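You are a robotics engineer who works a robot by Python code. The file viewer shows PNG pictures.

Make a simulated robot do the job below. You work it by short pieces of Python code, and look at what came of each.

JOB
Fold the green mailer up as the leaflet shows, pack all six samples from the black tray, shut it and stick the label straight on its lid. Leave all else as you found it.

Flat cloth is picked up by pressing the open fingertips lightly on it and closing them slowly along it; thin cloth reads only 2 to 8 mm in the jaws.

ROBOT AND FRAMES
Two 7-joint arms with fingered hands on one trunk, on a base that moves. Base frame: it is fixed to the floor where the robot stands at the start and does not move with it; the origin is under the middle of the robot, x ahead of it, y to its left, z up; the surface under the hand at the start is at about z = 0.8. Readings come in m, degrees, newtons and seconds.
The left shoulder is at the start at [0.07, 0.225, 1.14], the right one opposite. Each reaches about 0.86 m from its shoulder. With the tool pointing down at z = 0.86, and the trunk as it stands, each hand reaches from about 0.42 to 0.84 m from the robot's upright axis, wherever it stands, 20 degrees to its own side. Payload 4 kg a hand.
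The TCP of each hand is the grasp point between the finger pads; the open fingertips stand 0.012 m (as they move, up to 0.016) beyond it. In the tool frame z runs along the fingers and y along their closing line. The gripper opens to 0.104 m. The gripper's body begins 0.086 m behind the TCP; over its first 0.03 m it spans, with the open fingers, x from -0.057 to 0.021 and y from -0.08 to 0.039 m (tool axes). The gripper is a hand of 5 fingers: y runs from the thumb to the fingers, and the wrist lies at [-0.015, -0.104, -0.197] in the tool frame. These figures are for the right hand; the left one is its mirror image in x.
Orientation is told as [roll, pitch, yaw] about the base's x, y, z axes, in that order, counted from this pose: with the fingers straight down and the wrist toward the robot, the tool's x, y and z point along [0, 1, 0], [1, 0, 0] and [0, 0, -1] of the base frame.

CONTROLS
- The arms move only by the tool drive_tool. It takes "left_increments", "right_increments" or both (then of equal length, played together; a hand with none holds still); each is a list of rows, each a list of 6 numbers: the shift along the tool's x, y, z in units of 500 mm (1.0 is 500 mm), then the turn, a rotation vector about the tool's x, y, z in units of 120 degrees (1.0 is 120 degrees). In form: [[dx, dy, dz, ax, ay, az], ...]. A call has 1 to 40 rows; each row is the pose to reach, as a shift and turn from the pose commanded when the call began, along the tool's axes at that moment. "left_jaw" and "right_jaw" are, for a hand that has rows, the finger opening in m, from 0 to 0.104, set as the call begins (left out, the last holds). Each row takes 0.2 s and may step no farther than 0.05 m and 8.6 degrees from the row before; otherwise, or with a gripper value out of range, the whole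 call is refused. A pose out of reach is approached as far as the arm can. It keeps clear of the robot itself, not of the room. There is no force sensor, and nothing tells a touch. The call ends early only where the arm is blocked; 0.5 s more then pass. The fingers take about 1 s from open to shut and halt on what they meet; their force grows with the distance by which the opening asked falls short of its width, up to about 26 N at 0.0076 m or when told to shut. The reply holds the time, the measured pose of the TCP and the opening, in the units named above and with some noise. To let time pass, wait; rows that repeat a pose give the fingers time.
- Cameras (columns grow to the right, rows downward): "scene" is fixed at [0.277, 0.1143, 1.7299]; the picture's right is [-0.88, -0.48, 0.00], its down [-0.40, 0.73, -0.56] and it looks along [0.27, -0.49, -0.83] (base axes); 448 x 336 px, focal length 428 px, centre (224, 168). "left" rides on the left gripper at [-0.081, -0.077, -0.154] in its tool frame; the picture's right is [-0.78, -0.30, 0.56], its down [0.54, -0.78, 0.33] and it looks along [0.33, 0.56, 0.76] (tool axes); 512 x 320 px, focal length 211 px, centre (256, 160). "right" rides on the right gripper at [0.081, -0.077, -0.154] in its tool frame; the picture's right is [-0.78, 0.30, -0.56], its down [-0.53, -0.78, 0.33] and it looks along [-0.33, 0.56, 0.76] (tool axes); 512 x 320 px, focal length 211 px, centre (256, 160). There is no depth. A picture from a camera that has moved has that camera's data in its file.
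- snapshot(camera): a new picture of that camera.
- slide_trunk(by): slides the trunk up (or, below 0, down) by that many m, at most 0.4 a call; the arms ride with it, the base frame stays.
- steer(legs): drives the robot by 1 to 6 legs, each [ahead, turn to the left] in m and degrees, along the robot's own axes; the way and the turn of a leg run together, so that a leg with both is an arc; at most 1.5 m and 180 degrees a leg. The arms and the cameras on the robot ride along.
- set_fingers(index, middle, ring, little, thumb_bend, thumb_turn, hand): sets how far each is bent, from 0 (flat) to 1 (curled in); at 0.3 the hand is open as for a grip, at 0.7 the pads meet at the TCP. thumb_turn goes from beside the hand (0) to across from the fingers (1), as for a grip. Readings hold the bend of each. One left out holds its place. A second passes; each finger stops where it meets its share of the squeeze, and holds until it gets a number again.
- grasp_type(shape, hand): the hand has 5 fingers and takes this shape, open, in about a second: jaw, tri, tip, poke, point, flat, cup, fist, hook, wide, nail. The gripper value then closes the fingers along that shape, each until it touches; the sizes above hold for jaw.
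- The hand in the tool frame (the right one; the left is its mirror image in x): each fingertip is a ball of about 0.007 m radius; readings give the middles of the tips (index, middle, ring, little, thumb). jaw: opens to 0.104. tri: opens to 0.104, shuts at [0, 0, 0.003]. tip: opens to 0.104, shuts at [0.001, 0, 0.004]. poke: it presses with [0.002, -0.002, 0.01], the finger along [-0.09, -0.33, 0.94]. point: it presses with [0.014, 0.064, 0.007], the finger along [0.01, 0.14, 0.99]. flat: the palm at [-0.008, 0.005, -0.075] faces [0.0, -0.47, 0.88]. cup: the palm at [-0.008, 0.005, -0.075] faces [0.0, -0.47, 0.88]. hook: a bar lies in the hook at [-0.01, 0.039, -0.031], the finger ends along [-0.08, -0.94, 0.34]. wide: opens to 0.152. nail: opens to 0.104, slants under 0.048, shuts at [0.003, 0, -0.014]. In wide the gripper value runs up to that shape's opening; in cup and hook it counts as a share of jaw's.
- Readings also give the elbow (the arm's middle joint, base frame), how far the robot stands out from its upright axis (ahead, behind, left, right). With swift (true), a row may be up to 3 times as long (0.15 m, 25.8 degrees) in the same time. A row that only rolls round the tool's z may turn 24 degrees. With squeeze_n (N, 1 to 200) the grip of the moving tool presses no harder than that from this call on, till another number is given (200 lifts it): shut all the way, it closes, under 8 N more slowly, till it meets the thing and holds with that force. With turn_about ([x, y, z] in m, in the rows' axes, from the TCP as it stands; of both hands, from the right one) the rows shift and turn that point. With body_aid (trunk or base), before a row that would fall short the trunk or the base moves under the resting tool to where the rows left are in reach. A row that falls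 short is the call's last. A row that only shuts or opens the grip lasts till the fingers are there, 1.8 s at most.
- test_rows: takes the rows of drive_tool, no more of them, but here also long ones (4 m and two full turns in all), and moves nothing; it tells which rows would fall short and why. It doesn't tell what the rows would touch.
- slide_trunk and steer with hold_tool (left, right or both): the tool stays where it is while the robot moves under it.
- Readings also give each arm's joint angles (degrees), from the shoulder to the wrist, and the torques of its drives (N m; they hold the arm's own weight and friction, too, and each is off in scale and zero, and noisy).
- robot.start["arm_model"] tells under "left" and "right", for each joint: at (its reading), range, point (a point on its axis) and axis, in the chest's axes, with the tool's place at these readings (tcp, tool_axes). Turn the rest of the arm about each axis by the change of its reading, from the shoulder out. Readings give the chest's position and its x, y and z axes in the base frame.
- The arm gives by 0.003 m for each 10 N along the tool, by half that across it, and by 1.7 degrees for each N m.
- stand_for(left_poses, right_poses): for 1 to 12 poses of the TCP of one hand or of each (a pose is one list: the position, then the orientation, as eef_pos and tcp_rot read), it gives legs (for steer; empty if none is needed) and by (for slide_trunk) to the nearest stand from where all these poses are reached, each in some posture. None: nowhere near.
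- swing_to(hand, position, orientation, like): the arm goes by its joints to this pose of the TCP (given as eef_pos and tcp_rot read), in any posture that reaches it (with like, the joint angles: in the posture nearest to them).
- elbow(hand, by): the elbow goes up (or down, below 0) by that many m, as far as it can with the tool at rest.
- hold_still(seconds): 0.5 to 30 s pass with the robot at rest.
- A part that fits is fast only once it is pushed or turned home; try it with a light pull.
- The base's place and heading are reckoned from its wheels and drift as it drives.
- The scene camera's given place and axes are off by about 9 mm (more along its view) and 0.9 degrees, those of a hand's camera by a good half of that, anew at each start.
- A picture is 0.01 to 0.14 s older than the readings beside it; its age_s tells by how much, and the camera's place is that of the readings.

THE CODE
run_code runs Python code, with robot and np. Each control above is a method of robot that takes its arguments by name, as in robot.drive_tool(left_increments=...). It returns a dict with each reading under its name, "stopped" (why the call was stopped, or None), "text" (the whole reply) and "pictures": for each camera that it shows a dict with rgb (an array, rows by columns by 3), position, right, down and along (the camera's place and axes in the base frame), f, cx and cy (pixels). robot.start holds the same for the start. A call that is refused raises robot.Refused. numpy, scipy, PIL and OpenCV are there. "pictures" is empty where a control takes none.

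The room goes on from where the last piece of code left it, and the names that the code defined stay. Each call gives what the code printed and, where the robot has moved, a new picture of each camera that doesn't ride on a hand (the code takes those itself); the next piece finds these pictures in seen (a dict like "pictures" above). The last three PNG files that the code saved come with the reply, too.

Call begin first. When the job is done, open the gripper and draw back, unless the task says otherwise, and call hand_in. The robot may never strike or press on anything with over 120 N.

Request:
begin()

```text
The code runs in /workdir/runs/start0.
time_s: 0.0
left_eef_pos: [0.5082, -0.0408, 1.1029]
left_tcp_rot: [0.0, -0.1, 0.0]
left_gripper_width: 0.1036
left_shape: jaw
left_bend: [0.3, 0.3, 0.3, 0.3, 0.3, 0.97]
left_fingertips: [[-0.006, 0.0573, 0.0046], [0.0114, 0.0587, 0.0041], [0.0283, 0.0599, 0.0004], [0.0425, 0.0572, -0.0189], [-0.0015, -0.059, 0.002]]
left_joint angles: [111.7, 13.5, -85.5, 99.2, -104.6, 93.2, -95.3]
left_joint torques: [21.35, 2.28, 9.12, -3.24, -1.19, -0.11, -0.09]
left_elbow: [0.3716, 0.2833, 1.2618]
right_eef_pos: [0.4132, -0.4561, 0.9619]
right_tcp_rot: [0.0, 0.0, 0.1]
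right_gripper_width: 0.1036
right_shape: jaw
right_bend: [0.3, 0.3, 0.3, 0.3, 0.3, 0.97]
right_fingertips: [[0.0056, 0.0579, 0.0032], [-0.0107, 0.0589, 0.0044], [-0.028, 0.0596, -0.0002], [-0.0433, 0.0569, -0.0194], [0.0002, -0.0584, 0.0013]]
right_joint angles: [-7.7, 146.1, -37.1, 122.4, 57.3, 7.3, 74.7]
right_joint torques: [7.76, 8.89, 2.7, -3.8, 0.14, 0.11, -0.11]
right_elbow: [0.1229, -0.4189, 1.4028]
trunk travel left (down, up): [-0.635, 0.305]
robot x, y, heading: [-0.0005, -0.0001, 0.1]
stands out: [0.583, 0.27, 0.337, 0.52]
chest position: [0.0004, -0.0002, 1.1402]
chest axes: [[1.0, 0.0, -0.0002], [0.0, 1.0, 0.0002], [0.0002, -0.0002, 1.0]]
at 0 s; pictures: scene
```

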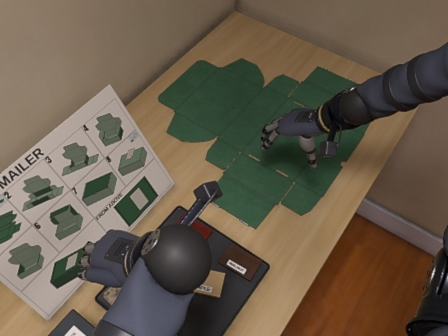

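```python
import numpy as np, cv2, json
from PIL import Image
print(robot.start.keys())
print(robot.start['arm_model'])
def save(p,name,s=2):
    im=Image.fromarray(np.asarray(p['rgb']).astype(np.uint8))
    im=im.resize((int(im.width*s),int(im.height*s)),Image.LANCZOS); im.save(name)
for c in ['scene','left','right']:
    r=robot.snapshot(camera=c)
    p=r['pictures'][c]
    print({k:v for k,v in p.items() if k!='rgb'})
    save(p,c+'.png',3 if c=='scene' else 2.5)
print(r['text'])
```

```text
dict_keys(['stopped', 'text', 'time_s', 'left_eef_pos', 'left_tcp_rot', 'left_gripper_width', 'left_shape', 'left_bend', 'left_fingertips', 'left_joint angles', 'left_joint torques', 'left_elbow', 'right_eef_pos', 'right_tcp_rot', 'right_gripper_width', 'right_shape', 'right_bend', 'right_fingertips', 'right_joint angles', 'right_joint torques', 'right_elbow', 'trunk travel left (down, up)', 'robot x, y, heading', 'stands out', 'chest position', 'chest axes', 'pictures', 'arm_model'])
{'left': {'at': [111.7, 13.47, -85.48, 99.21, -104.6, 93.18, -95.27], 'range': [[-66.0, 170.0], [-23.0, 147.0], [-147.0, 147.0], [2.0, 144.0], [-164.0, 164.0], [-115.0, 115.0], [-172.0, 172.0]], 'point': [[0.0698, 0.1552, 0.0001], [0.0698, 0.2252, 0.0], [0.1593, 0.2482, 0.0356], [0.3717, 0.2827, 0.1219], [0.3941, 0.1855, 0.1394], [0.4024, -0.024, 0.1604], [0.4355, -0.0241, 0.1165]], 'axis': [[0.0, -1.0, 0.0002], [-0.3698, 0.0001, 0.9291], [-0.9035, -0.233, -0.3596], [0.3857, -0.0768, -0.9194], [-0.0395, 0.9942, -0.0997], [0.7948, 0.0917, 0.5999], [-0.6025, 0.0002, 0.7981]], 'slides': [False, False, False, False, False, False, False], 'tcp': [0.507, -0.0391, -0.0367], 'tool_axes': [[0.0002, 1.0, -0.0001], [1.0, -0.0002, 0.0009], [0.0009, -0.0001, -1.0]]}, 'right': {'at': [-7.69, 146.13, -37.05, 122.45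, 57.35, 7.33, 74.67], 'range': [[-66.0, 170.0], [-23.0, 147.0], [-147.0, 147.0], [2.0, 144.0], [-164.0, 164.0], [-115.0, 115.0], [-172.0, 172.0]], 'point': [[0.0698, -0.1548, 0.0001], [0.0698, -0.2248, 0.0001], [0.0808, -0.28, 0.0816], [0.1213, -0.4187, 0.2629], [0.1878, -0.4457, 0.1915], [0.3079, -0.4717, 0.0203], [0.3411, -0.4717, -0.0236]], 'axis': [[0.0, -1.0, 0.0002], [-0.991, 0.0, 0.1336], [0.1109, -0.5571, 0.823], [0.6566, 0.6627, 0.3602], [0.5701, -0.1234, -0.8123], [0.7701, -0.2643, 0.5806], [0.602, -0.0003, -0.7985]], 'slides': [False, False, False, False, False, False, False], 'tcp': [0.4124, -0.4568, -0.1769], 'tool_axes': [[0.0001, 1.0, -0.0002], [1.0, -0.0001, 0.0002], [0.0002, -0.0002, -1.0]]}}
{'position': array([0.277 , 0.1143, 1.7299]), 'right': array([-0.8787, -0.4773,  0.    ]), 'down': array([-0.3951,  0.7273, -0.5612]), 'along': array([ 0.2679, -0.4932, -0.8277]), 'f': 428.4, 'cx': 224.0, 'cy': 168.0, 'age_s': 0.078}
{'position': array([ 0.43  , -0.1204,  1.257 ]), 'right': array([-0.2959, -0.7767, -0.556 ]), 'down': array([-0.7772,  0.5342, -0.3325]), 'along': array([ 0.5553,  0.3338, -0.7618]), 'f': 211.0, 'cx': 256.0, 'cy': 160.0, 'age_s': 0.034}
{'position': array([ 0.3363, -0.3756,  1.1155]), 'right': array([ 0.2957, -0.776 ,  0.5571]), 'down': array([-0.777 , -0.5346, -0.3323]), 'along': array([ 0.5558, -0.3346, -0.761 ]), 'f': 211.0, 'cx': 256.0, 'cy': 160.0, 'age_s': 0.043}
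taken
at 0 s; pictures: scene.png, left.png, right.png
```

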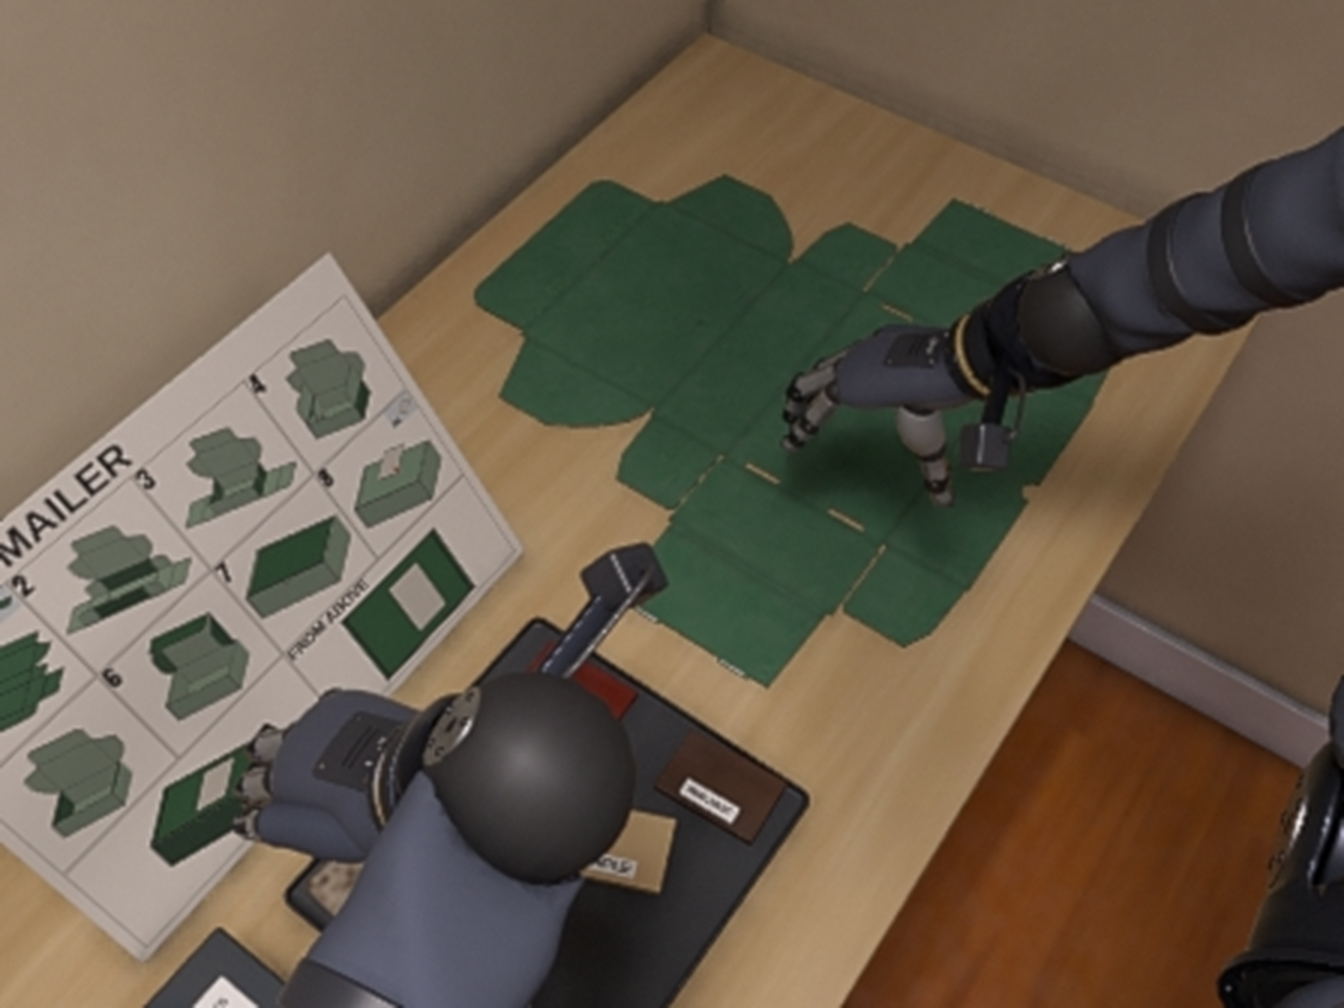

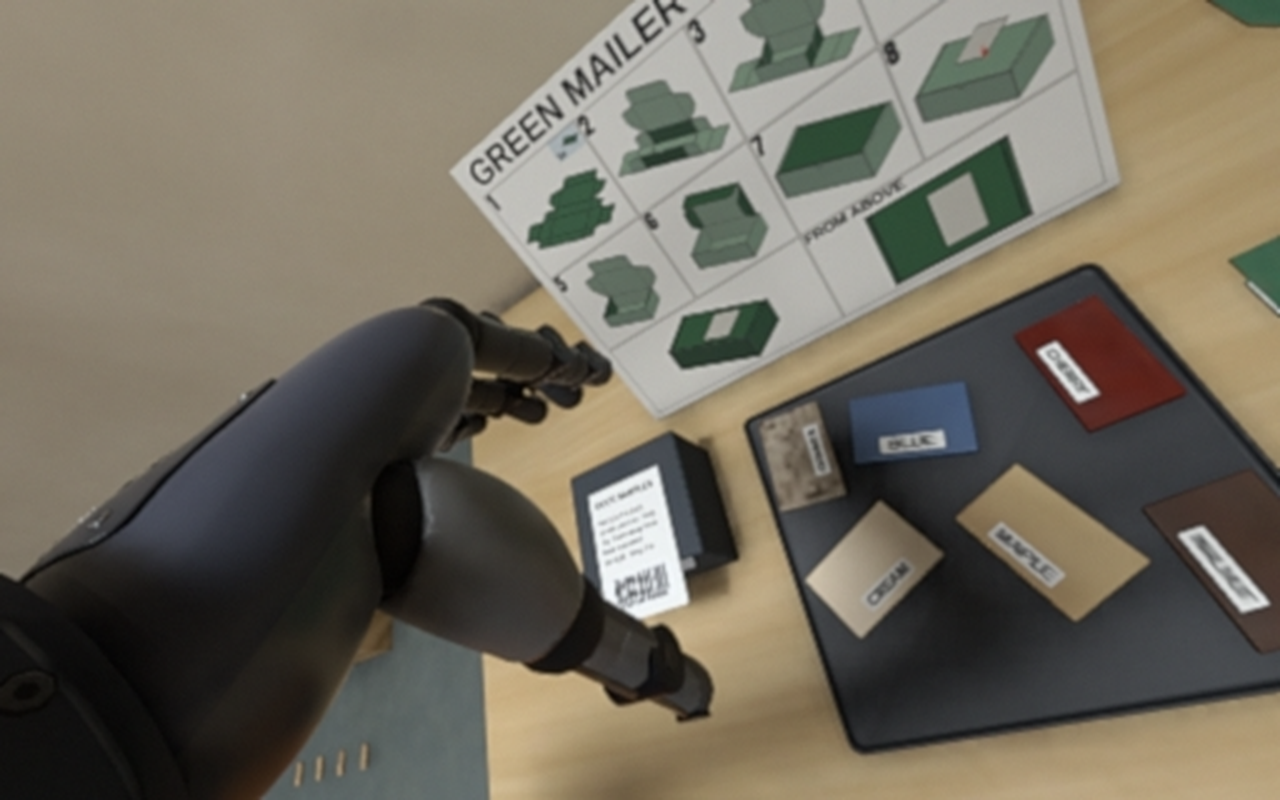

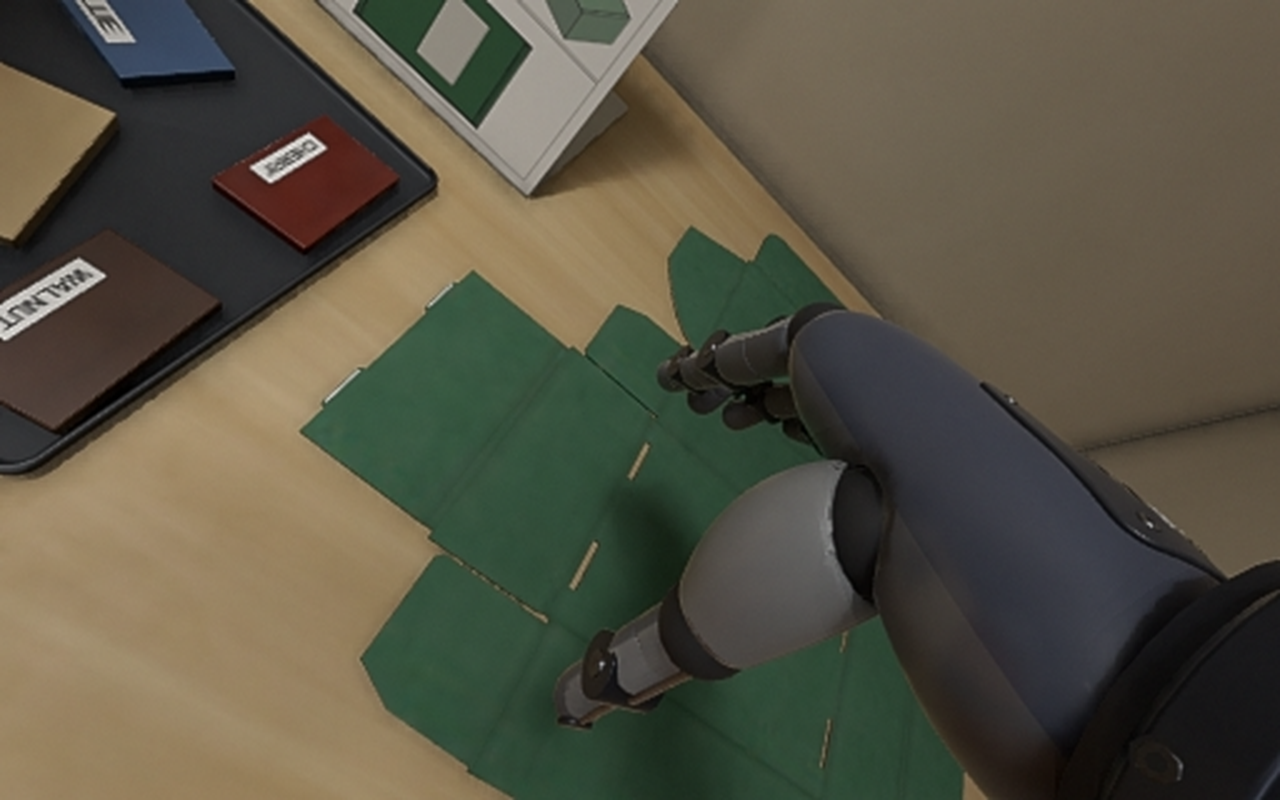

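```python
lib = r'''
import numpy as np, cv2, time
from PIL import Image, ImageDraw
from scipy.spatial.transform import Rotation as Rot, Slerp
np.set_printoptions(precision=4,suppress=True,linewidth=150)
R0=np.array([[0,1,0],[1,0,0],[0,0,-1.]]).T
def rpy2R(r): return Rot.from_euler('xyz',r,degrees=True).as_matrix()@R0
def R2rpy(R): return Rot.from_matrix(R@R0.T).as_euler('xyz',degrees=True)
def Rx(a): return Rot.from_euler('x',a,degrees=True).as_matrix()
def Ry(a): return Rot.from_euler('y',a,degrees=True).as_matrix()
def Rz(a): return Rot.from_euler('z',a,degrees=True).as_matrix()
def A(*a): return np.array(a,float)
def unit(v): v=np.array(v,float); return v/np.linalg.norm(v)
def save(p,name,s=2,crop=None):
    rgb=p['rgb'] if isinstance(p,dict) else p
    im=Image.fromarray(np.asarray(rgb).astype(np.uint8))
    if crop: im=im.crop(crop)
    im=im.resize((int(im.width*s),int(im.height*s)),Image.BICUBIC); im.save(name)
def ray(p,u,v):
    d=p['along']+p['right']*(u-p['cx'])/p['f']+p['down']*(v-p['cy'])/p['f']
    return np.array(p['position']),d/np.linalg.norm(d)
def onz(p,u,v,z=0.8):
    o,d=ray(p,u,v); return o+d*(z-o[2])/d[2]
def proj(p,X):
    X=np.asarray(X,float)-p['position']
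    z=X@p['along']
    return np.stack([p['cx']+p['f']*(X@p['right'])/z,p['cy']+p['f']*(X@p['down'])/z],-1)
def tri(obs):
    M=np.zeros((3,3));b=np.zeros(3);rs=[]
    for p,u,v in obs:
        o,d=ray(p,u,v);P=np.eye(3)-np.outer(d,d);M+=P;b+=P@o;rs.append((o,P))
    X=np.linalg.solve(M,b)
    return X,[round(float(np.linalg.norm(P@(X-o))),4) for o,P in rs]
def ortho(p,x0,x1,y0,y1,z=0.8,res=0.001,grid=0.05,name=None):
    # top view: up=+x, left=+y
    xs=np.arange(x1,x0,-res);ys=np.arange(y1,y0,-res)
    X,Y=np.meshgrid(xs,ys,indexing='ij')
    P=np.stack([X,Y,np.full_like(X,z)],-1)
    uv=proj(p,P).astype(np.float32)
    uv[((P-p['position'])@p['along'])<0]=-10
    im=cv2.remap(np.asarray(p['rgb']).astype(np.uint8),uv[...,0]-0.5,uv[...,1]-0.5,cv2.INTER_CUBIC)
    im=np.ascontiguousarray(im)
    if grid:
        ov=im.copy()
        for x in np.arange(np.ceil(x0/grid)*grid,x1,grid):
            r=int(round((x1-x)/res));cv2.line(ov,(0,r),(im.shape[1],r),(255,255,0),1)
            cv2.putText(im,'%.2f'%x,(2,r-2),0,0.4,(0,255,255),1);cv2.putText(ov,'%.2f'%x,(2,r-2),0,0.4,(0,255,255),1)
        for y in np.arange(np.ceil(y0/grid)*grid,y1,grid):
            c=int(round((y1-y)/res));cv2.line(ov,(c,0),(c,im.shape[0]),(255,255,0),1)
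            cv2.putText(im,'%.2f'%y,(c+2,12),0,0.4,(0,255,255),1);cv2.putText(ov,'%.2f'%y,(c+2,12),0,0.4,(0,255,255),1)
        im=cv2.addWeighted(im,0.72,ov,0.28,0)
    if name: Image.fromarray(im).save(name)
    return im
class S: pass
st=S(); st.r=None; st.cmd={}
def upd(r):
    if 'left_eef_pos' in r: st.r=r
    return r
def pose(h): return np.array(st.r[h+'_eef_pos'],float),rpy2R(st.r[h+'_tcp_rot'])
def snap(c):
    r=robot.snapshot(camera=c); return r['pictures'][c]
'''
open('lib1.py','w').write(lib); exec(lib)
upd(robot.start)
ps={c:snap(c) for c in ['scene','left','right']}
ortho(ps['scene'],0.2,0.95,-0.9,0.3,0.8,0.001,name='o1.png')
ortho(ps['left'],0.2,0.95,-0.6,0.5,0.8,0.001,name='o2.png')
ortho(ps['right'],0.2,0.95,-0.9,0.1,0.8,0.001,name='o3.png');
```

```text
at 0 s; pictures: o1.png, o2.png, o3.png
```

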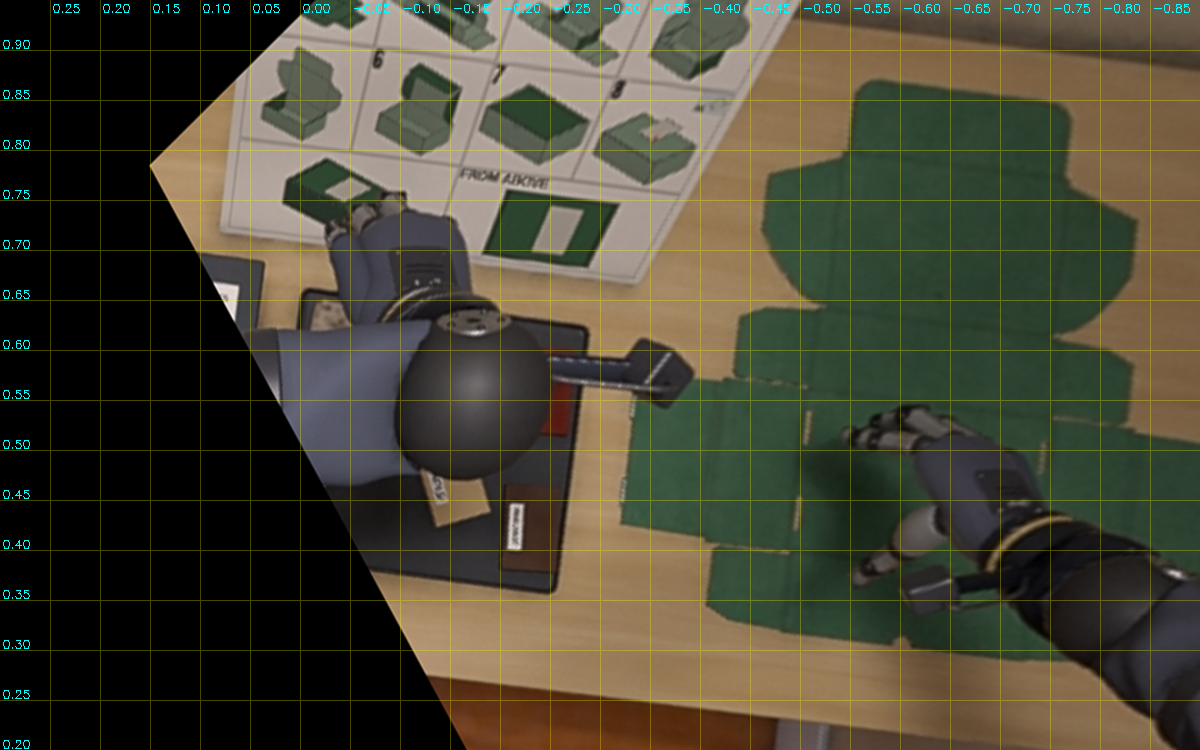

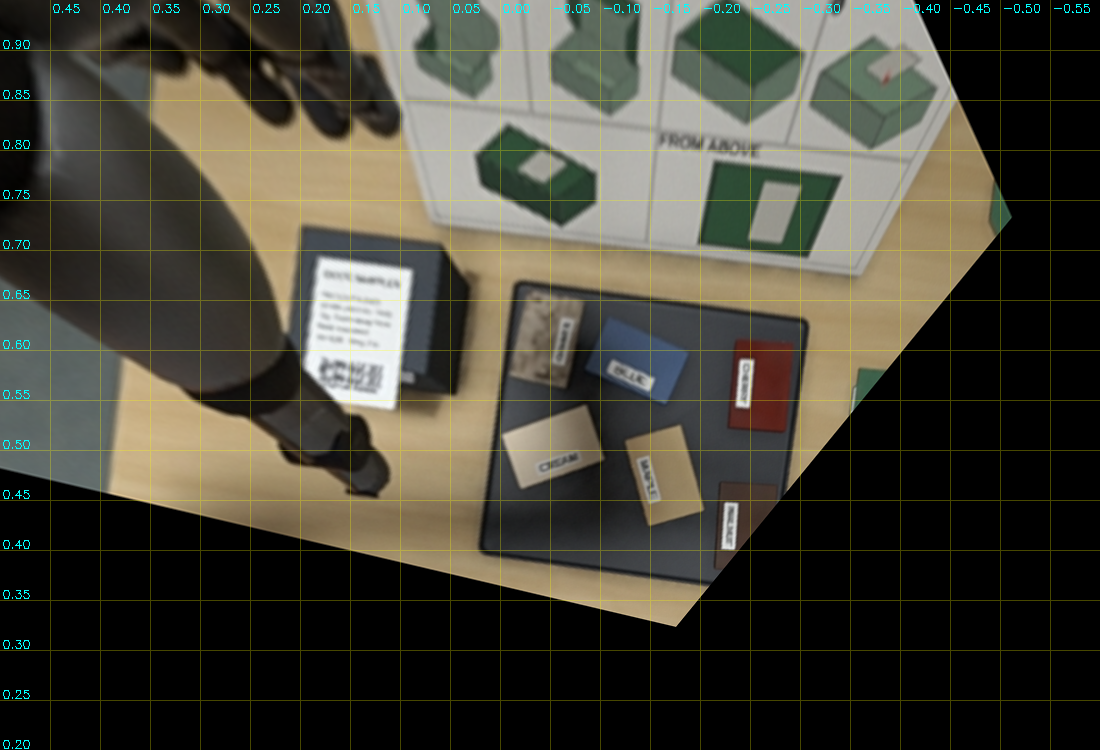

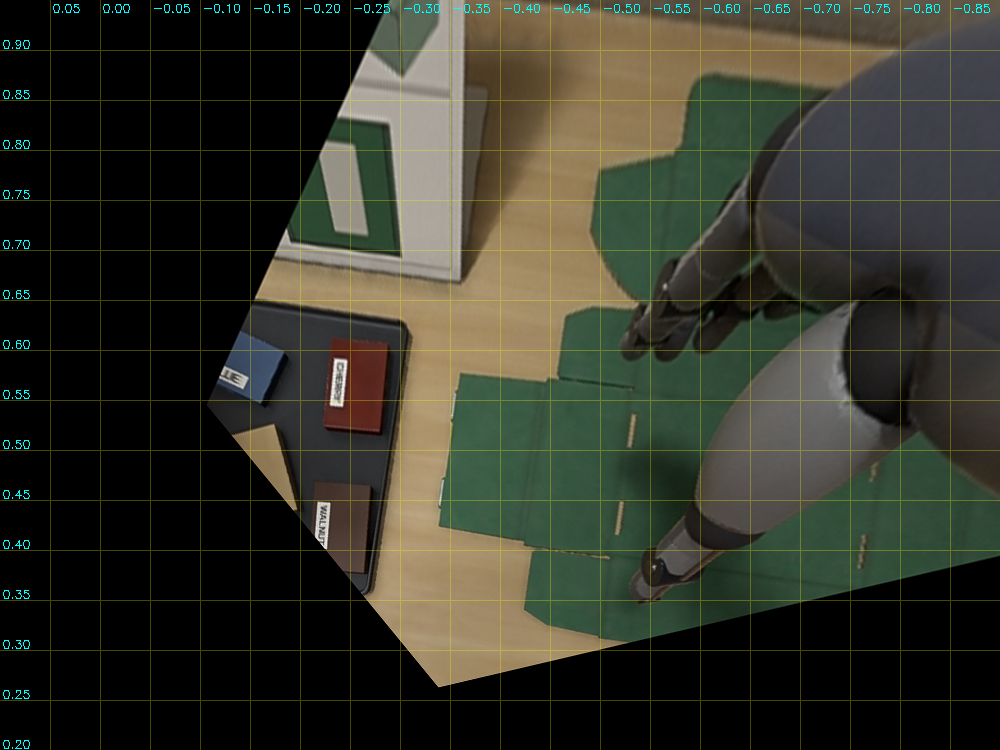

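```python
lib2 = r'''
def sync(h=None):
    for k in ([h] if h else ['left','right']): st.cmd[k]=pose(k)
def interp(p0,Ra,p1,Rb,n):
    sl=Slerp([0,1],Rot.from_matrix([Ra,Rb]))
    return [(p0+(p1-p0)*t,sl(t).as_matrix()) for t in np.arange(1,n+1)/n]
def nsteps(p0,Ra,p1,Rb,step,astep):
    ang=np.degrees(Rot.from_matrix(Ra.T@Rb).magnitude())
    return int(max(1,np.ceil(np.linalg.norm(p1-p0)/step-1e-6),np.ceil(ang/astep-1e-6)))
def densify(h,wps,step,astep):
    p,R=st.cmd[h];out=[]
    for q,Q in wps:
        q=np.array(q,float); Q=R if Q is None else Q
        out+=interp(p,R,q,Q,nsteps(p,R,q,Q,step,astep));p,R=q,Q
    return out
def torows(h,ps):
    p0,Ra=st.cmd[h]
    return [[float(x) for x in np.r_[Ra.T@(p-p0)/0.5,Rot.from_matrix(Ra.T@R).as_rotvec(degrees=True)/120]] for p,R in ps]
def report(h):
    p,R=pose(h);c,C=st.cmd[h]
    print(h,'pos',p,'rpy',np.round(R2rpy(R),1),'err mm',np.round((p-c)*1000,1),'deg',np.round(Rot.from_matrix(R@C.T).as_rotvec(degrees=True),1),'w',st.r[h+'_gripper_width'])
def play(paths,quiet=False,**kw):
    n=max(len(v) for v in paths.values())
    paths={h:list(v)+[v[-1]]*(n-len(v)) for h,v in paths.items()}
    for i in range(0,n,40):
        args={h+'_increments':torows(h,v[i:i+40]) for h,v in paths.items()}
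        r=upd(robot.drive_tool(**args,**kw))
        kw={k:v for k,v in kw.items() if not k.endswith('_jaw')}
        for h,v in paths.items(): st.cmd[h]=v[i:i+40][-1]
        st.last=r
        if r['stopped']:
            print('STOPPED',r['stopped']); print(r['text'][:400])
            for h in paths: report(h); sync(h)
            return False
    if not quiet:
        for h in paths: report(h)
    return True
def go(h,p=None,R=None,step=0.03,astep=7,jaw=None,quiet=False,**kw):
    if p is None: p=st.cmd[h][0]
    if jaw is not None: kw[h+'_jaw']=jaw
    return play({h:densify(h,[(p,R)],step,astep)},quiet,**kw)
def via(h,wps,step=0.03,astep=7,jaw=None,quiet=False,**kw):
    if jaw is not None: kw[h+'_jaw']=jaw
    return play({h:densify(h,wps,step,astep)},quiet,**kw)
def rel(h,d,**kw): return go(h,st.cmd[h][0]+np.array(d,float),None,**kw)
def test(h,wps):
    ps=[(np.array(p,float),R) for p,R in wps]
    r=robot.test_rows(**{h+'_increments':torows(h,ps)}); return r['text']
def swing(h,p,R,like=None):
    kw={} if like is None else {'like':[float(x) for x in like]}
    r=upd(robot.swing_to(hand=h,position=[float(x) for x in p],orientation=[float(x) for x in R2rpy(R)],**kw))
    st.cmd[h]=(np.array(p,float),R)
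    if r['stopped']: print('STOPPED',r['stopped']); report(h); sync(h)
    else: report(h)
    return r
CAM={'left':(A(-0.081,-0.077,-0.154),A(-0.7767,-0.2959,0.556),A(0.5342,-0.7772,0.3325),A(0.3338,0.5553,0.7618)),
     'right':(A(0.081,-0.077,-0.154),A(-0.7767,0.2959,-0.556),A(-0.5342,-0.7772,0.3325),A(-0.3338,0.5553,0.7618))}
def joints(h): return np.array(st.r[h+'_joint angles'])
'''
open('lib2.py','w').write(lib2); exec(lib2)
sync()
# leaflet plane
o=[(ps['scene'],330/3,253/3),(ps['scene'],523/3,552/3)]
print(tri([(ps['scene'],523/3,552/3),(ps['left'],1120/2.5,183/2.5),(ps['right'],528/2.5,196/2.5)]))
print(tri([(ps['scene'],143/3,962/3),(ps['left'],660/2.5,418/2.5)]))
print(tri([(ps['scene'],255/3,385/3),(ps['scene'],255/3,385/3),(ps['left'],880/2.5,-10/2.5)]))
print(tri([(ps['scene'],145/3,478/3),(ps['left'],697/2.5,32/2.5)]))
print(tri([(ps['scene'],325/3,478/3),(ps['left'],892/2.5,52/2.5)]))
print(tri([(ps['scene'],766/3,687/3),(ps['right'],301/2.5,432/2.5)]))
```

```text
(array([ 0.6773, -0.356 ,  0.7883]), [0.0137, 0.009, 0.0049])
(array([0.7385, 0.0772, 0.7731]), [0.0061, 0.0061])
(array([ 0.903 , -0.318 ,  0.9067]), [0.0016, 0.0016, 0.0033])
(array([ 0.8214, -0.159 ,  1.0362]), [0.0076, 0.0076])
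(array([ 0.7586, -0.25  ,  0.967 ]), [0.0092, 0.0092])
(array([ 0.4332, -0.3355,  0.7685]), [0.0001, 0.0001])
at 0 s; pictures: none, as the robot has not moved
```

```python
R=rpy2R([0,-18,0]); cam=A(0.545,-0.12,1.13)
p=cam-R@CAM['left'][0]; print(p)
print(test('left',[(p,R)]))
go('left',p,R)
pl=snap('left'); save(pl,'left.png',3)
```

```text
[ 0.6658 -0.039   1.0073]
every row is in reach
left fingertips at the last pose, as now bent (base frame): [[0.721, -0.043, 1.022], [0.722, -0.026, 1.021], [0.722, -0.009, 1.026], [0.713, 0.006, 1.043], [0.609, -0.037, 0.987]]
left pos [ 0.6652 -0.04    1.0066] rpy [ -0.1 -18.   -0.1] err mm [-0.6 -1.  -0.7] deg [-0.1  0.  -0.1] w 0.1041
at 2 s; pictures: scene, left.png
```

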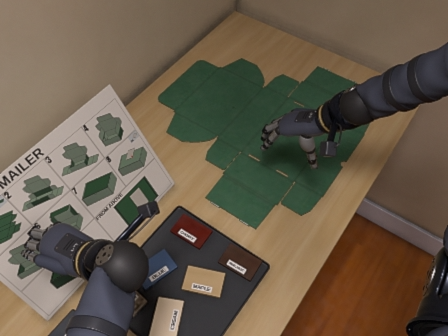

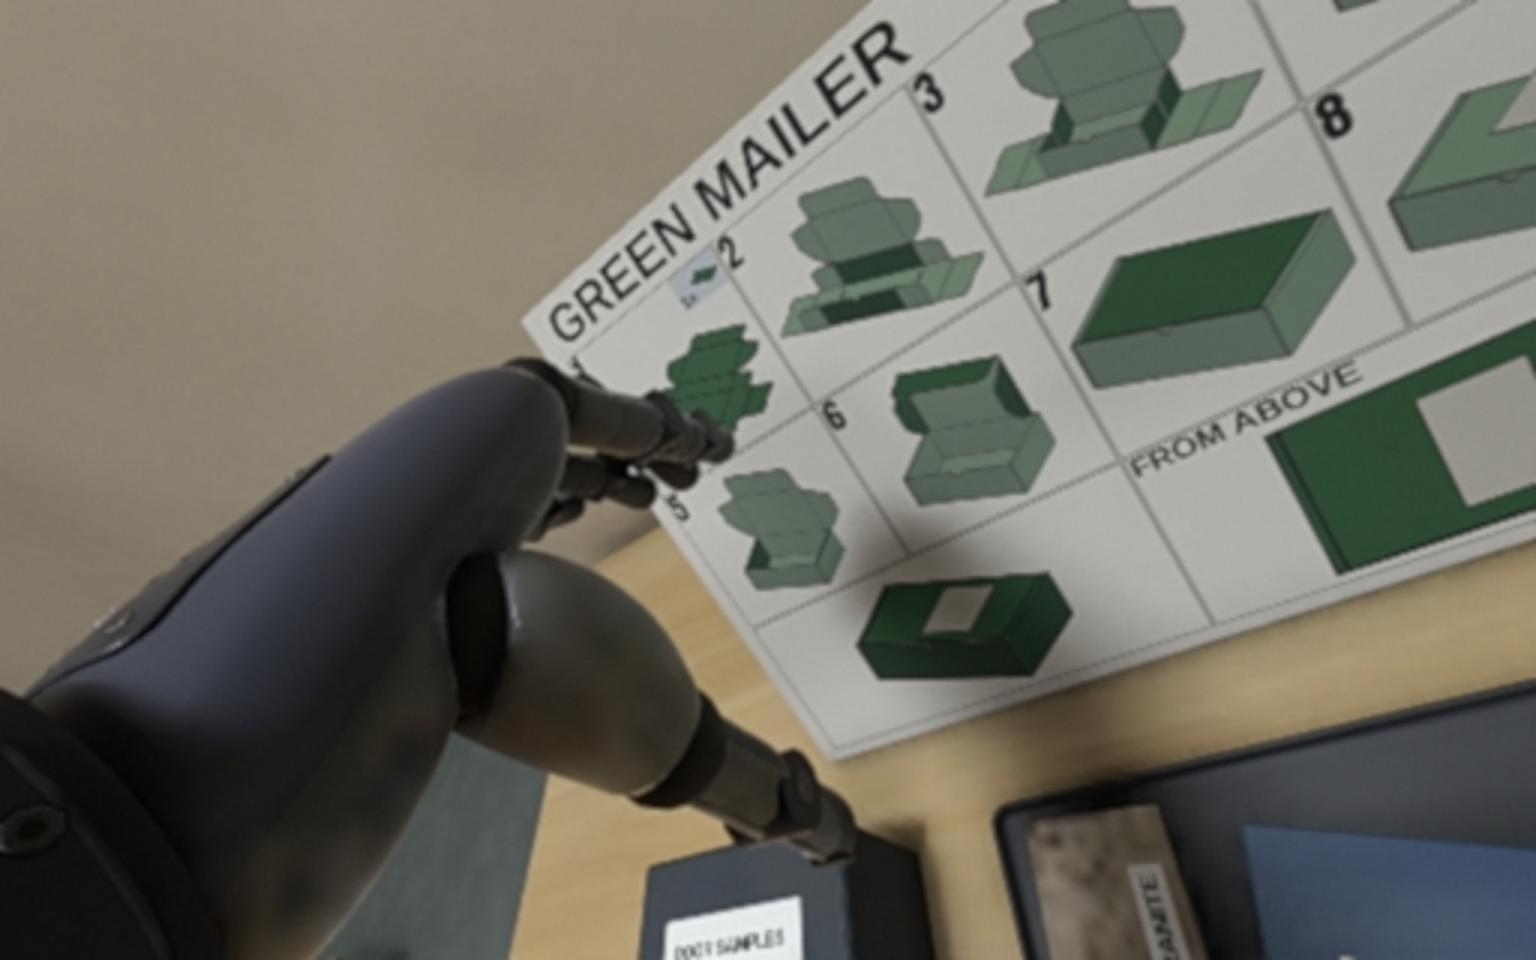

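```python
R=rpy2R([0,-25,-35]); cam=A(0.56,-0.14,1.14)
p=cam-R@CAM['left'][0]; print(p)
print(test('left',[(p,R)]))
go('left',p,R)
pl2=snap('left'); save(pl2,'left.png',3)
```

```text
[ 0.7169 -0.151   1.033 ]
every row is in reach
left fingertips at the last pose, as now bent (base frame): [[0.757, -0.185, 1.054], [0.767, -0.172, 1.054], [0.776, -0.158, 1.058], [0.776, -0.139, 1.074], [0.673, -0.119, 1.006]]
left pos [ 0.7139 -0.1495  1.0336] rpy [  0.  -24.9 -35.1] err mm [-3.   1.5  0.6] deg [ 0.1  0.1 -0.1] w 0.1041
at 4 s; pictures: scene, left.png
```

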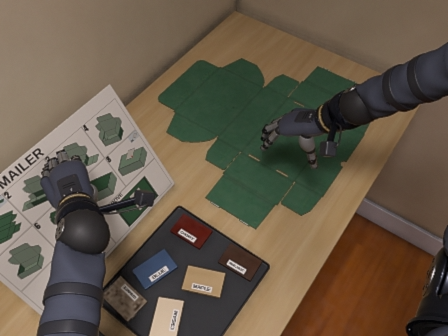

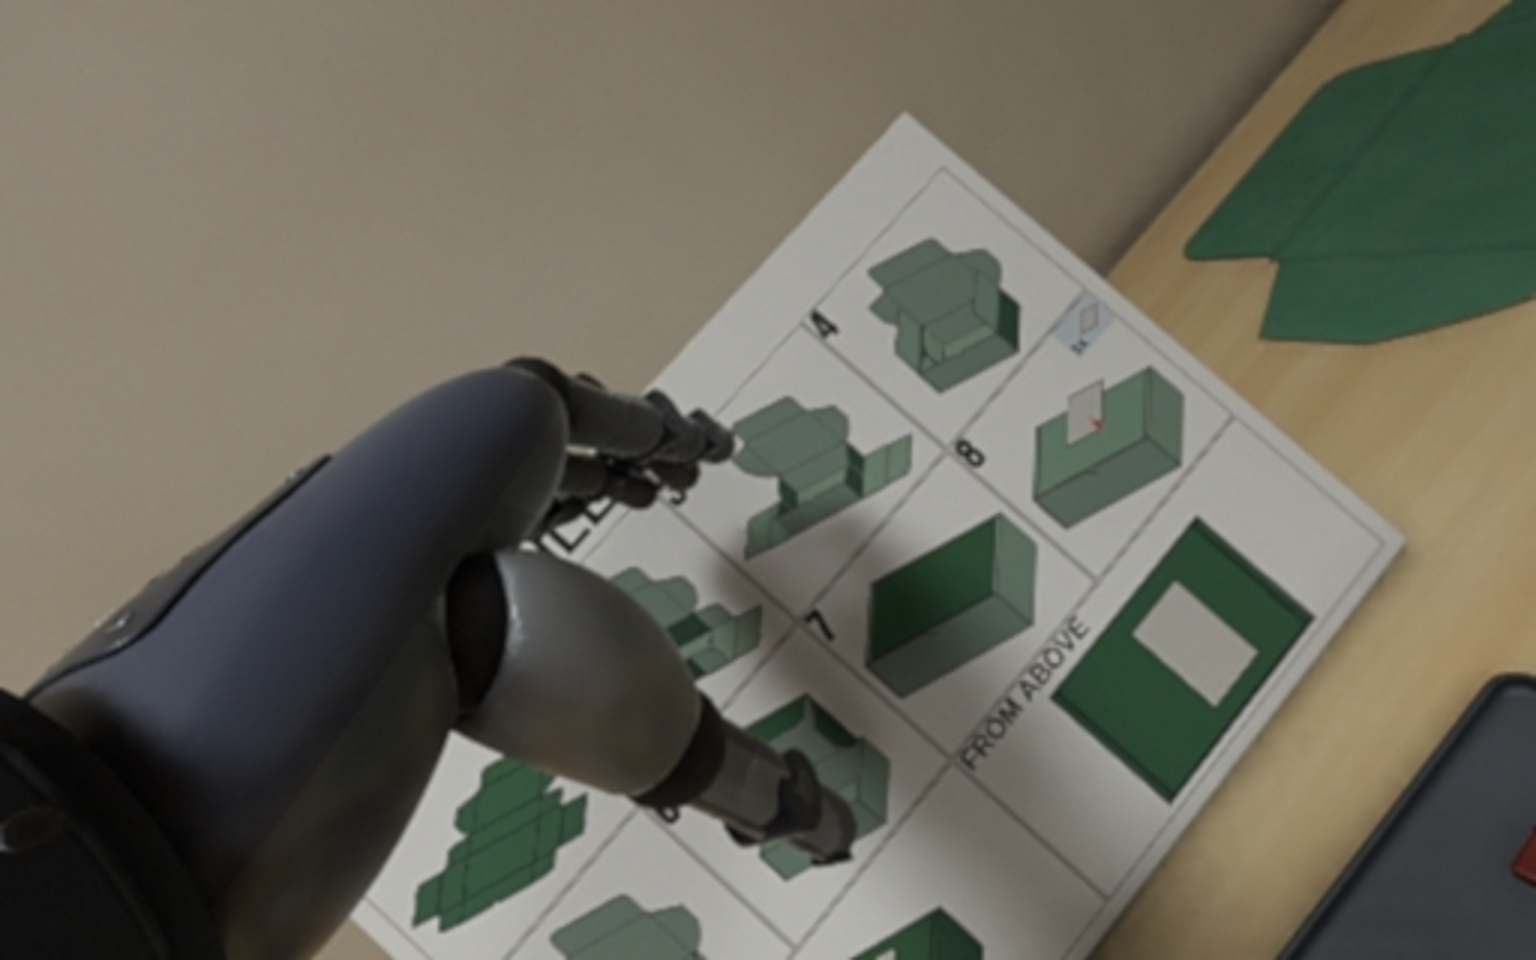

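```python
def rect(p,src,dst,name,size=(1500,1200)):
    H,_=cv2.findHomography(np.float32(src)/3-0.5,np.float32(dst)*[350,370]+[50,100])
    Image.fromarray(cv2.warpPerspective(np.asarray(p['rgb']).astype(np.uint8),H,size,flags=cv2.INTER_LANCZOS4)).save(name)
rect(pl2,[(943,167),(803,323),(1085,290),(945,452),(1230,417),(1097,578),(950,762),(797,622)],[(4,0),(3,0),(4,1),(3,1),(4,2),(3,2),(2,2),(2,1)],'r2.png')
rect(pl,[(905,88),(718,240),(1018,280),(813,407),(1303,104),(1410,328),(1118,462),(908,555),(755,628)],[(2,0),(1,0),(2,1),(1,1),(3,1),(3,2),(2,2),(1,2),(0,2)],'r1.png')
R=rpy2R([0,0,0])
go('left',A(0.5,0.05,1.1),R)
```

```text
left pos [0.4998 0.0504 1.0995] rpy [ 0.  -0.2  0. ] err mm [-0.2  0.4 -0.5] deg [ 0.  -0.2  0. ] w 0.1041
at 6 s; pictures: scene, r2.png, r1.png
```

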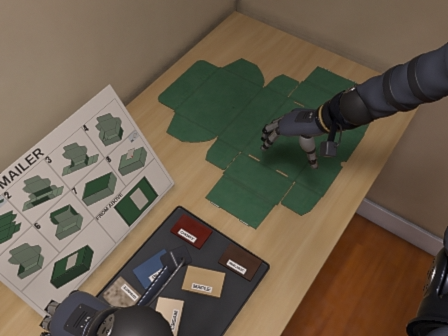

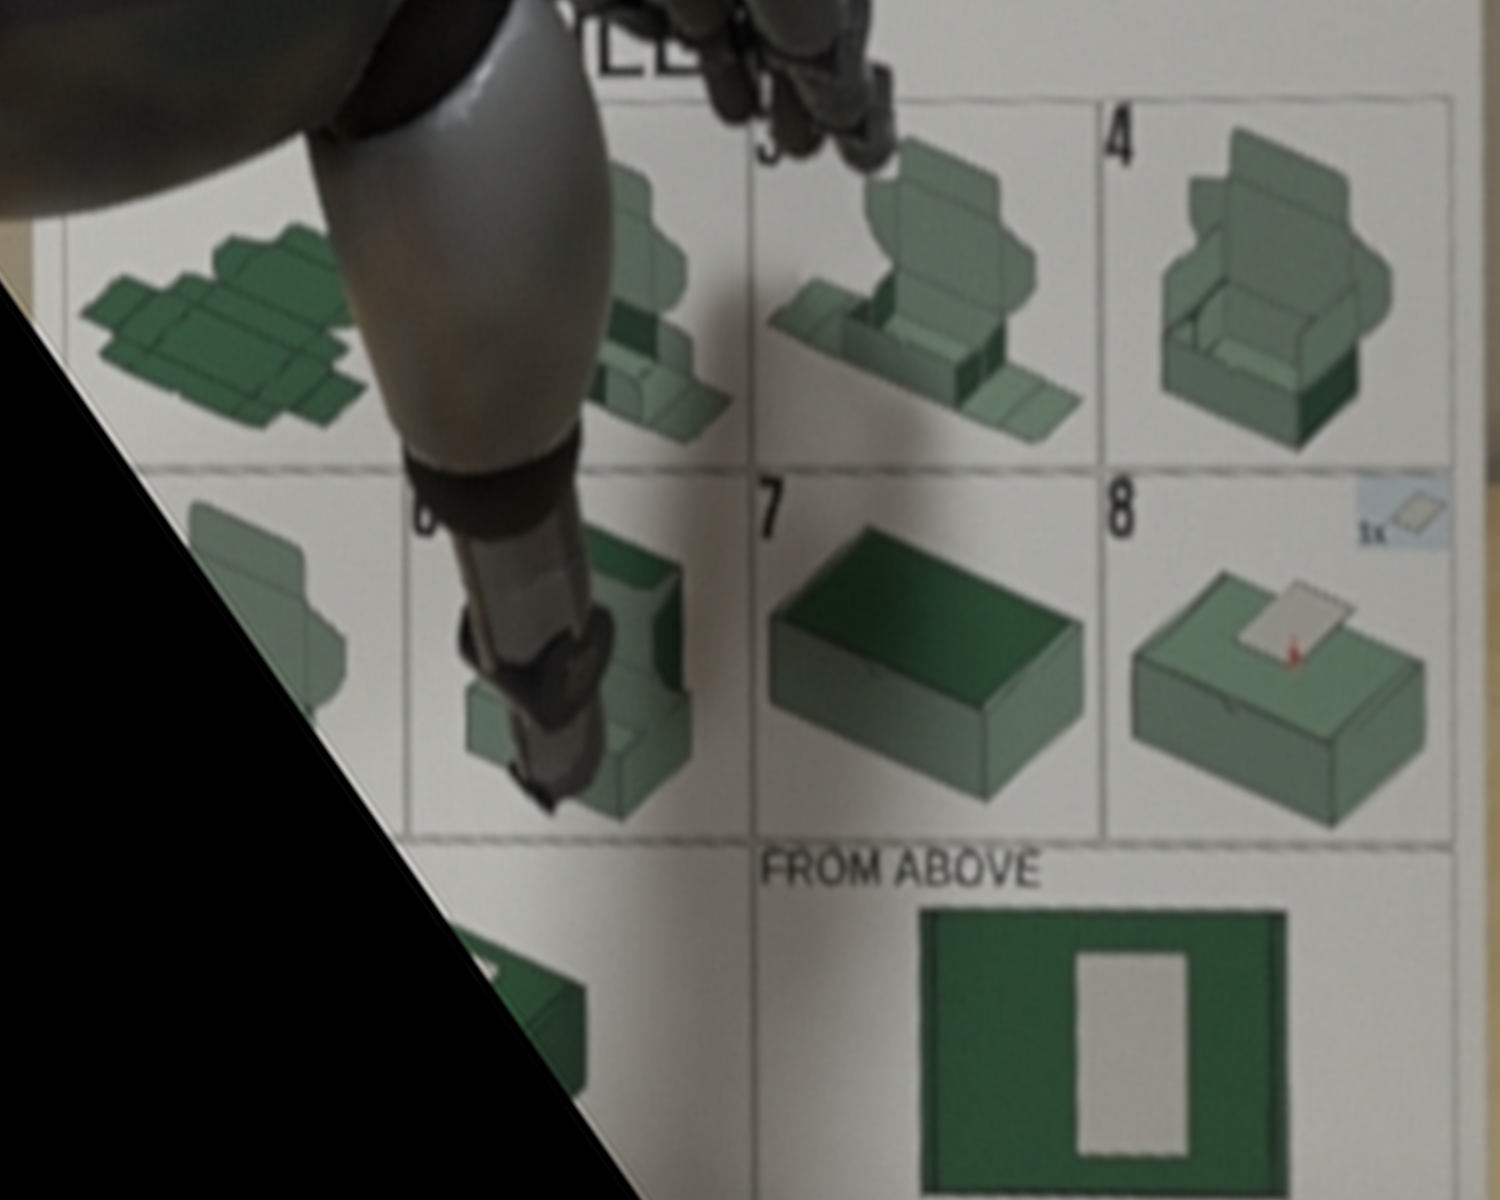

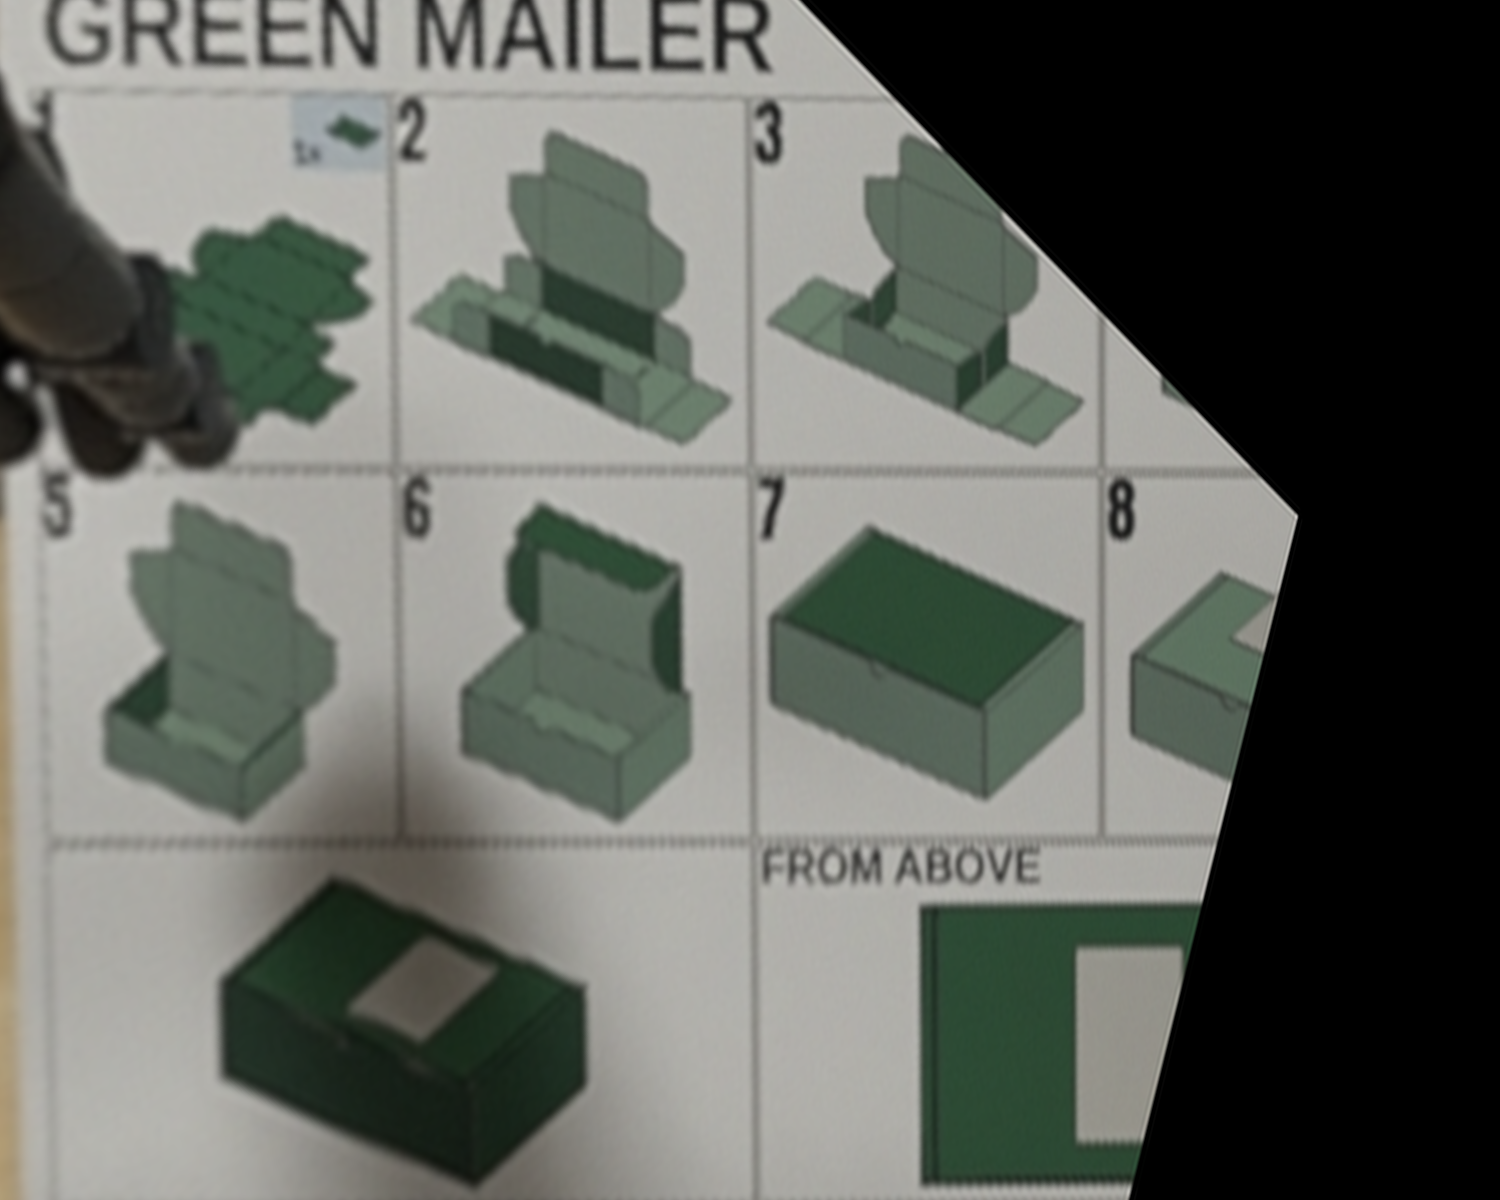

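```python
sc=seen['scene']
for nm,(u,v,z) in dict(corner=(708,35,.8),rb=(1145,218,.8),rf=(1258,315,.8),front=(845,1005,.8),back=(380,315,.8),floor1=(1070,636,0),floor2=(1295,770,0)).items():
    print(nm,onz(sc,u/3,v/3,z))
go('right',A(0.42,-0.50,1.12),rpy2R([0,0,0]))
pr1=snap('right'); save(pr1,'right.png',2.5)
print(joints('right'),st.r['right_elbow'])
```

```text
corner [ 0.8554 -1.0381  0.8   ]
rb [ 0.3199 -0.9848  0.8   ]
rf [ 0.1838 -0.9062  0.8   ]
front [ 0.2731 -0.1291  0.8   ]
back [ 0.933  -0.4993  0.8   ]
floor1 [ 0.1895 -0.9922  0.    ]
floor2 [-0.1626 -0.9378  0.    ]
right pos [ 0.4203 -0.5023  1.1211] rpy [0.  0.  0.1] err mm [ 0.3 -2.3  1.1] deg [0.  0.  0.1] w 0.1039
[ 10.9 146.8 -32.2 105.2 -18.1  35.9 150.8] [0.0365, -0.4129, 1.4075]
at 8 s; pictures: scene, right.png
```

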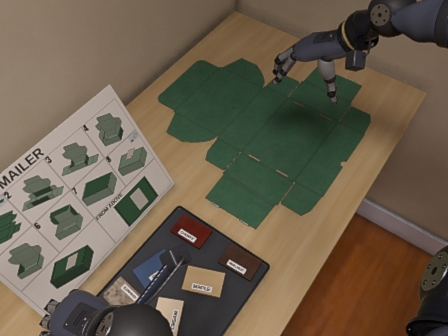

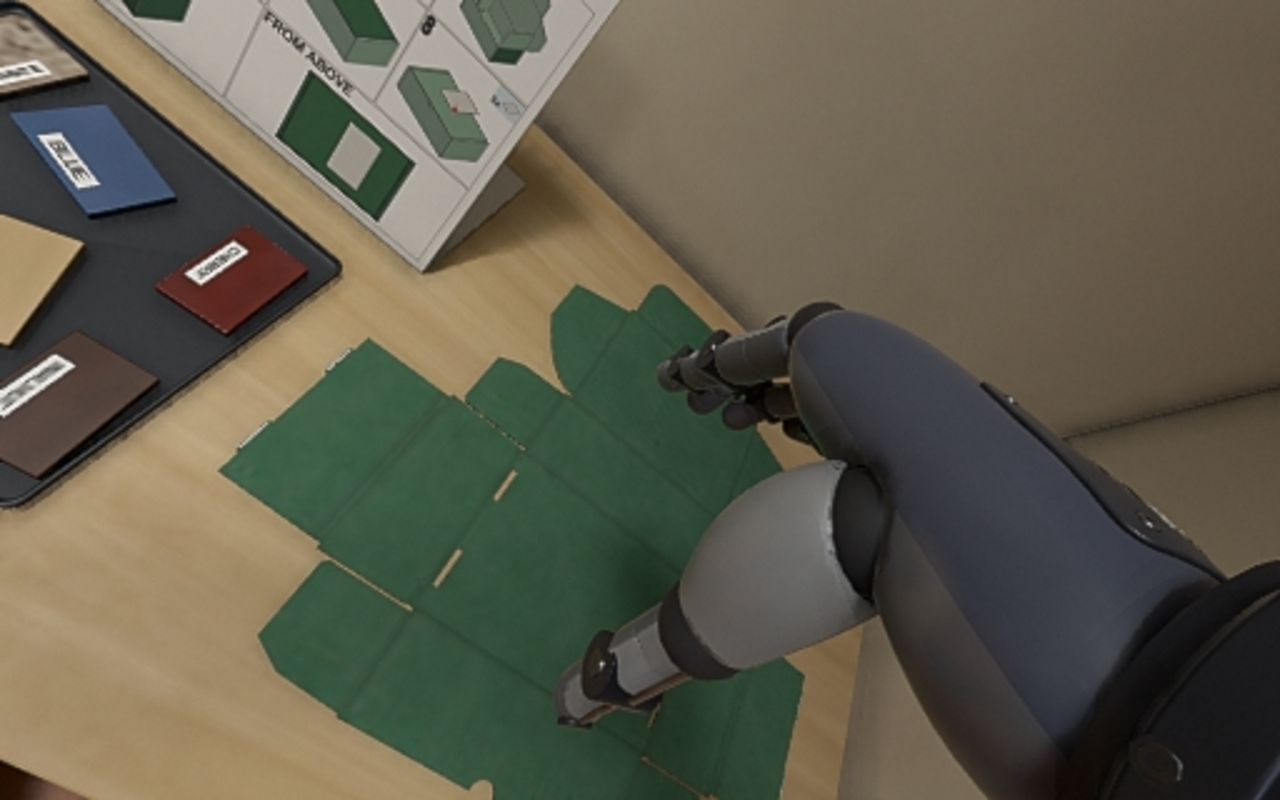

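```python
views=[pr1]
for p,rpy in [((0.45,-0.66,1.08),(0,0,0)),((0.55,-0.62,1.05),(0,0,30))]:
    print(test('right',[(p,rpy2R(rpy))]))
    go('right',p,rpy2R(rpy)); views.append(snap('right')); print(joints('right'),st.r['right_elbow'])
save(views[1],'a.png',2.5);save(views[2],'b.png',2.5)
ortho(seen['scene'],0.15,0.95,-1.1,-0.2,0.8,0.0008,name='o1.png');
```

```text
every row is in reach
right fingertips at the last pose, as now bent (base frame): [[0.507, -0.655, 1.078], [0.508, -0.672, 1.077], [0.508, -0.689, 1.081], [0.506, -0.704, 1.1], [0.39, -0.661, 1.079]]
right pos [ 0.4488 -0.6612  1.0812] rpy [0.  0.  0.1] err mm [-1.2 -1.2  1.2] deg [0.  0.  0.1] w 0.1039
[ -2.4 126.  -28.2  70.4 -19.4  49.3 135.3] [0.0934, -0.4971, 1.3251]
every row is in reach
right fingertips at the last pose, as now bent (base frame): [[0.596, -0.587, 1.048], [0.606, -0.601, 1.047], [0.614, -0.616, 1.051], [0.62, -0.63, 1.07], [0.498, -0.65, 1.049]]
right pos [ 0.5482 -0.6221  1.051 ] rpy [ 0.2  0.1 30. ] err mm [-1.8 -2.1  1. ] deg [ 0.1  0.2 -0. ] w 0.1039
[-47.4 124.8  10.8  37.4  -8.2  72.9 107.2] [0.2232, -0.4941, 1.2554]
at 12 s; pictures: scene, a.png, b.png, o1.png
```

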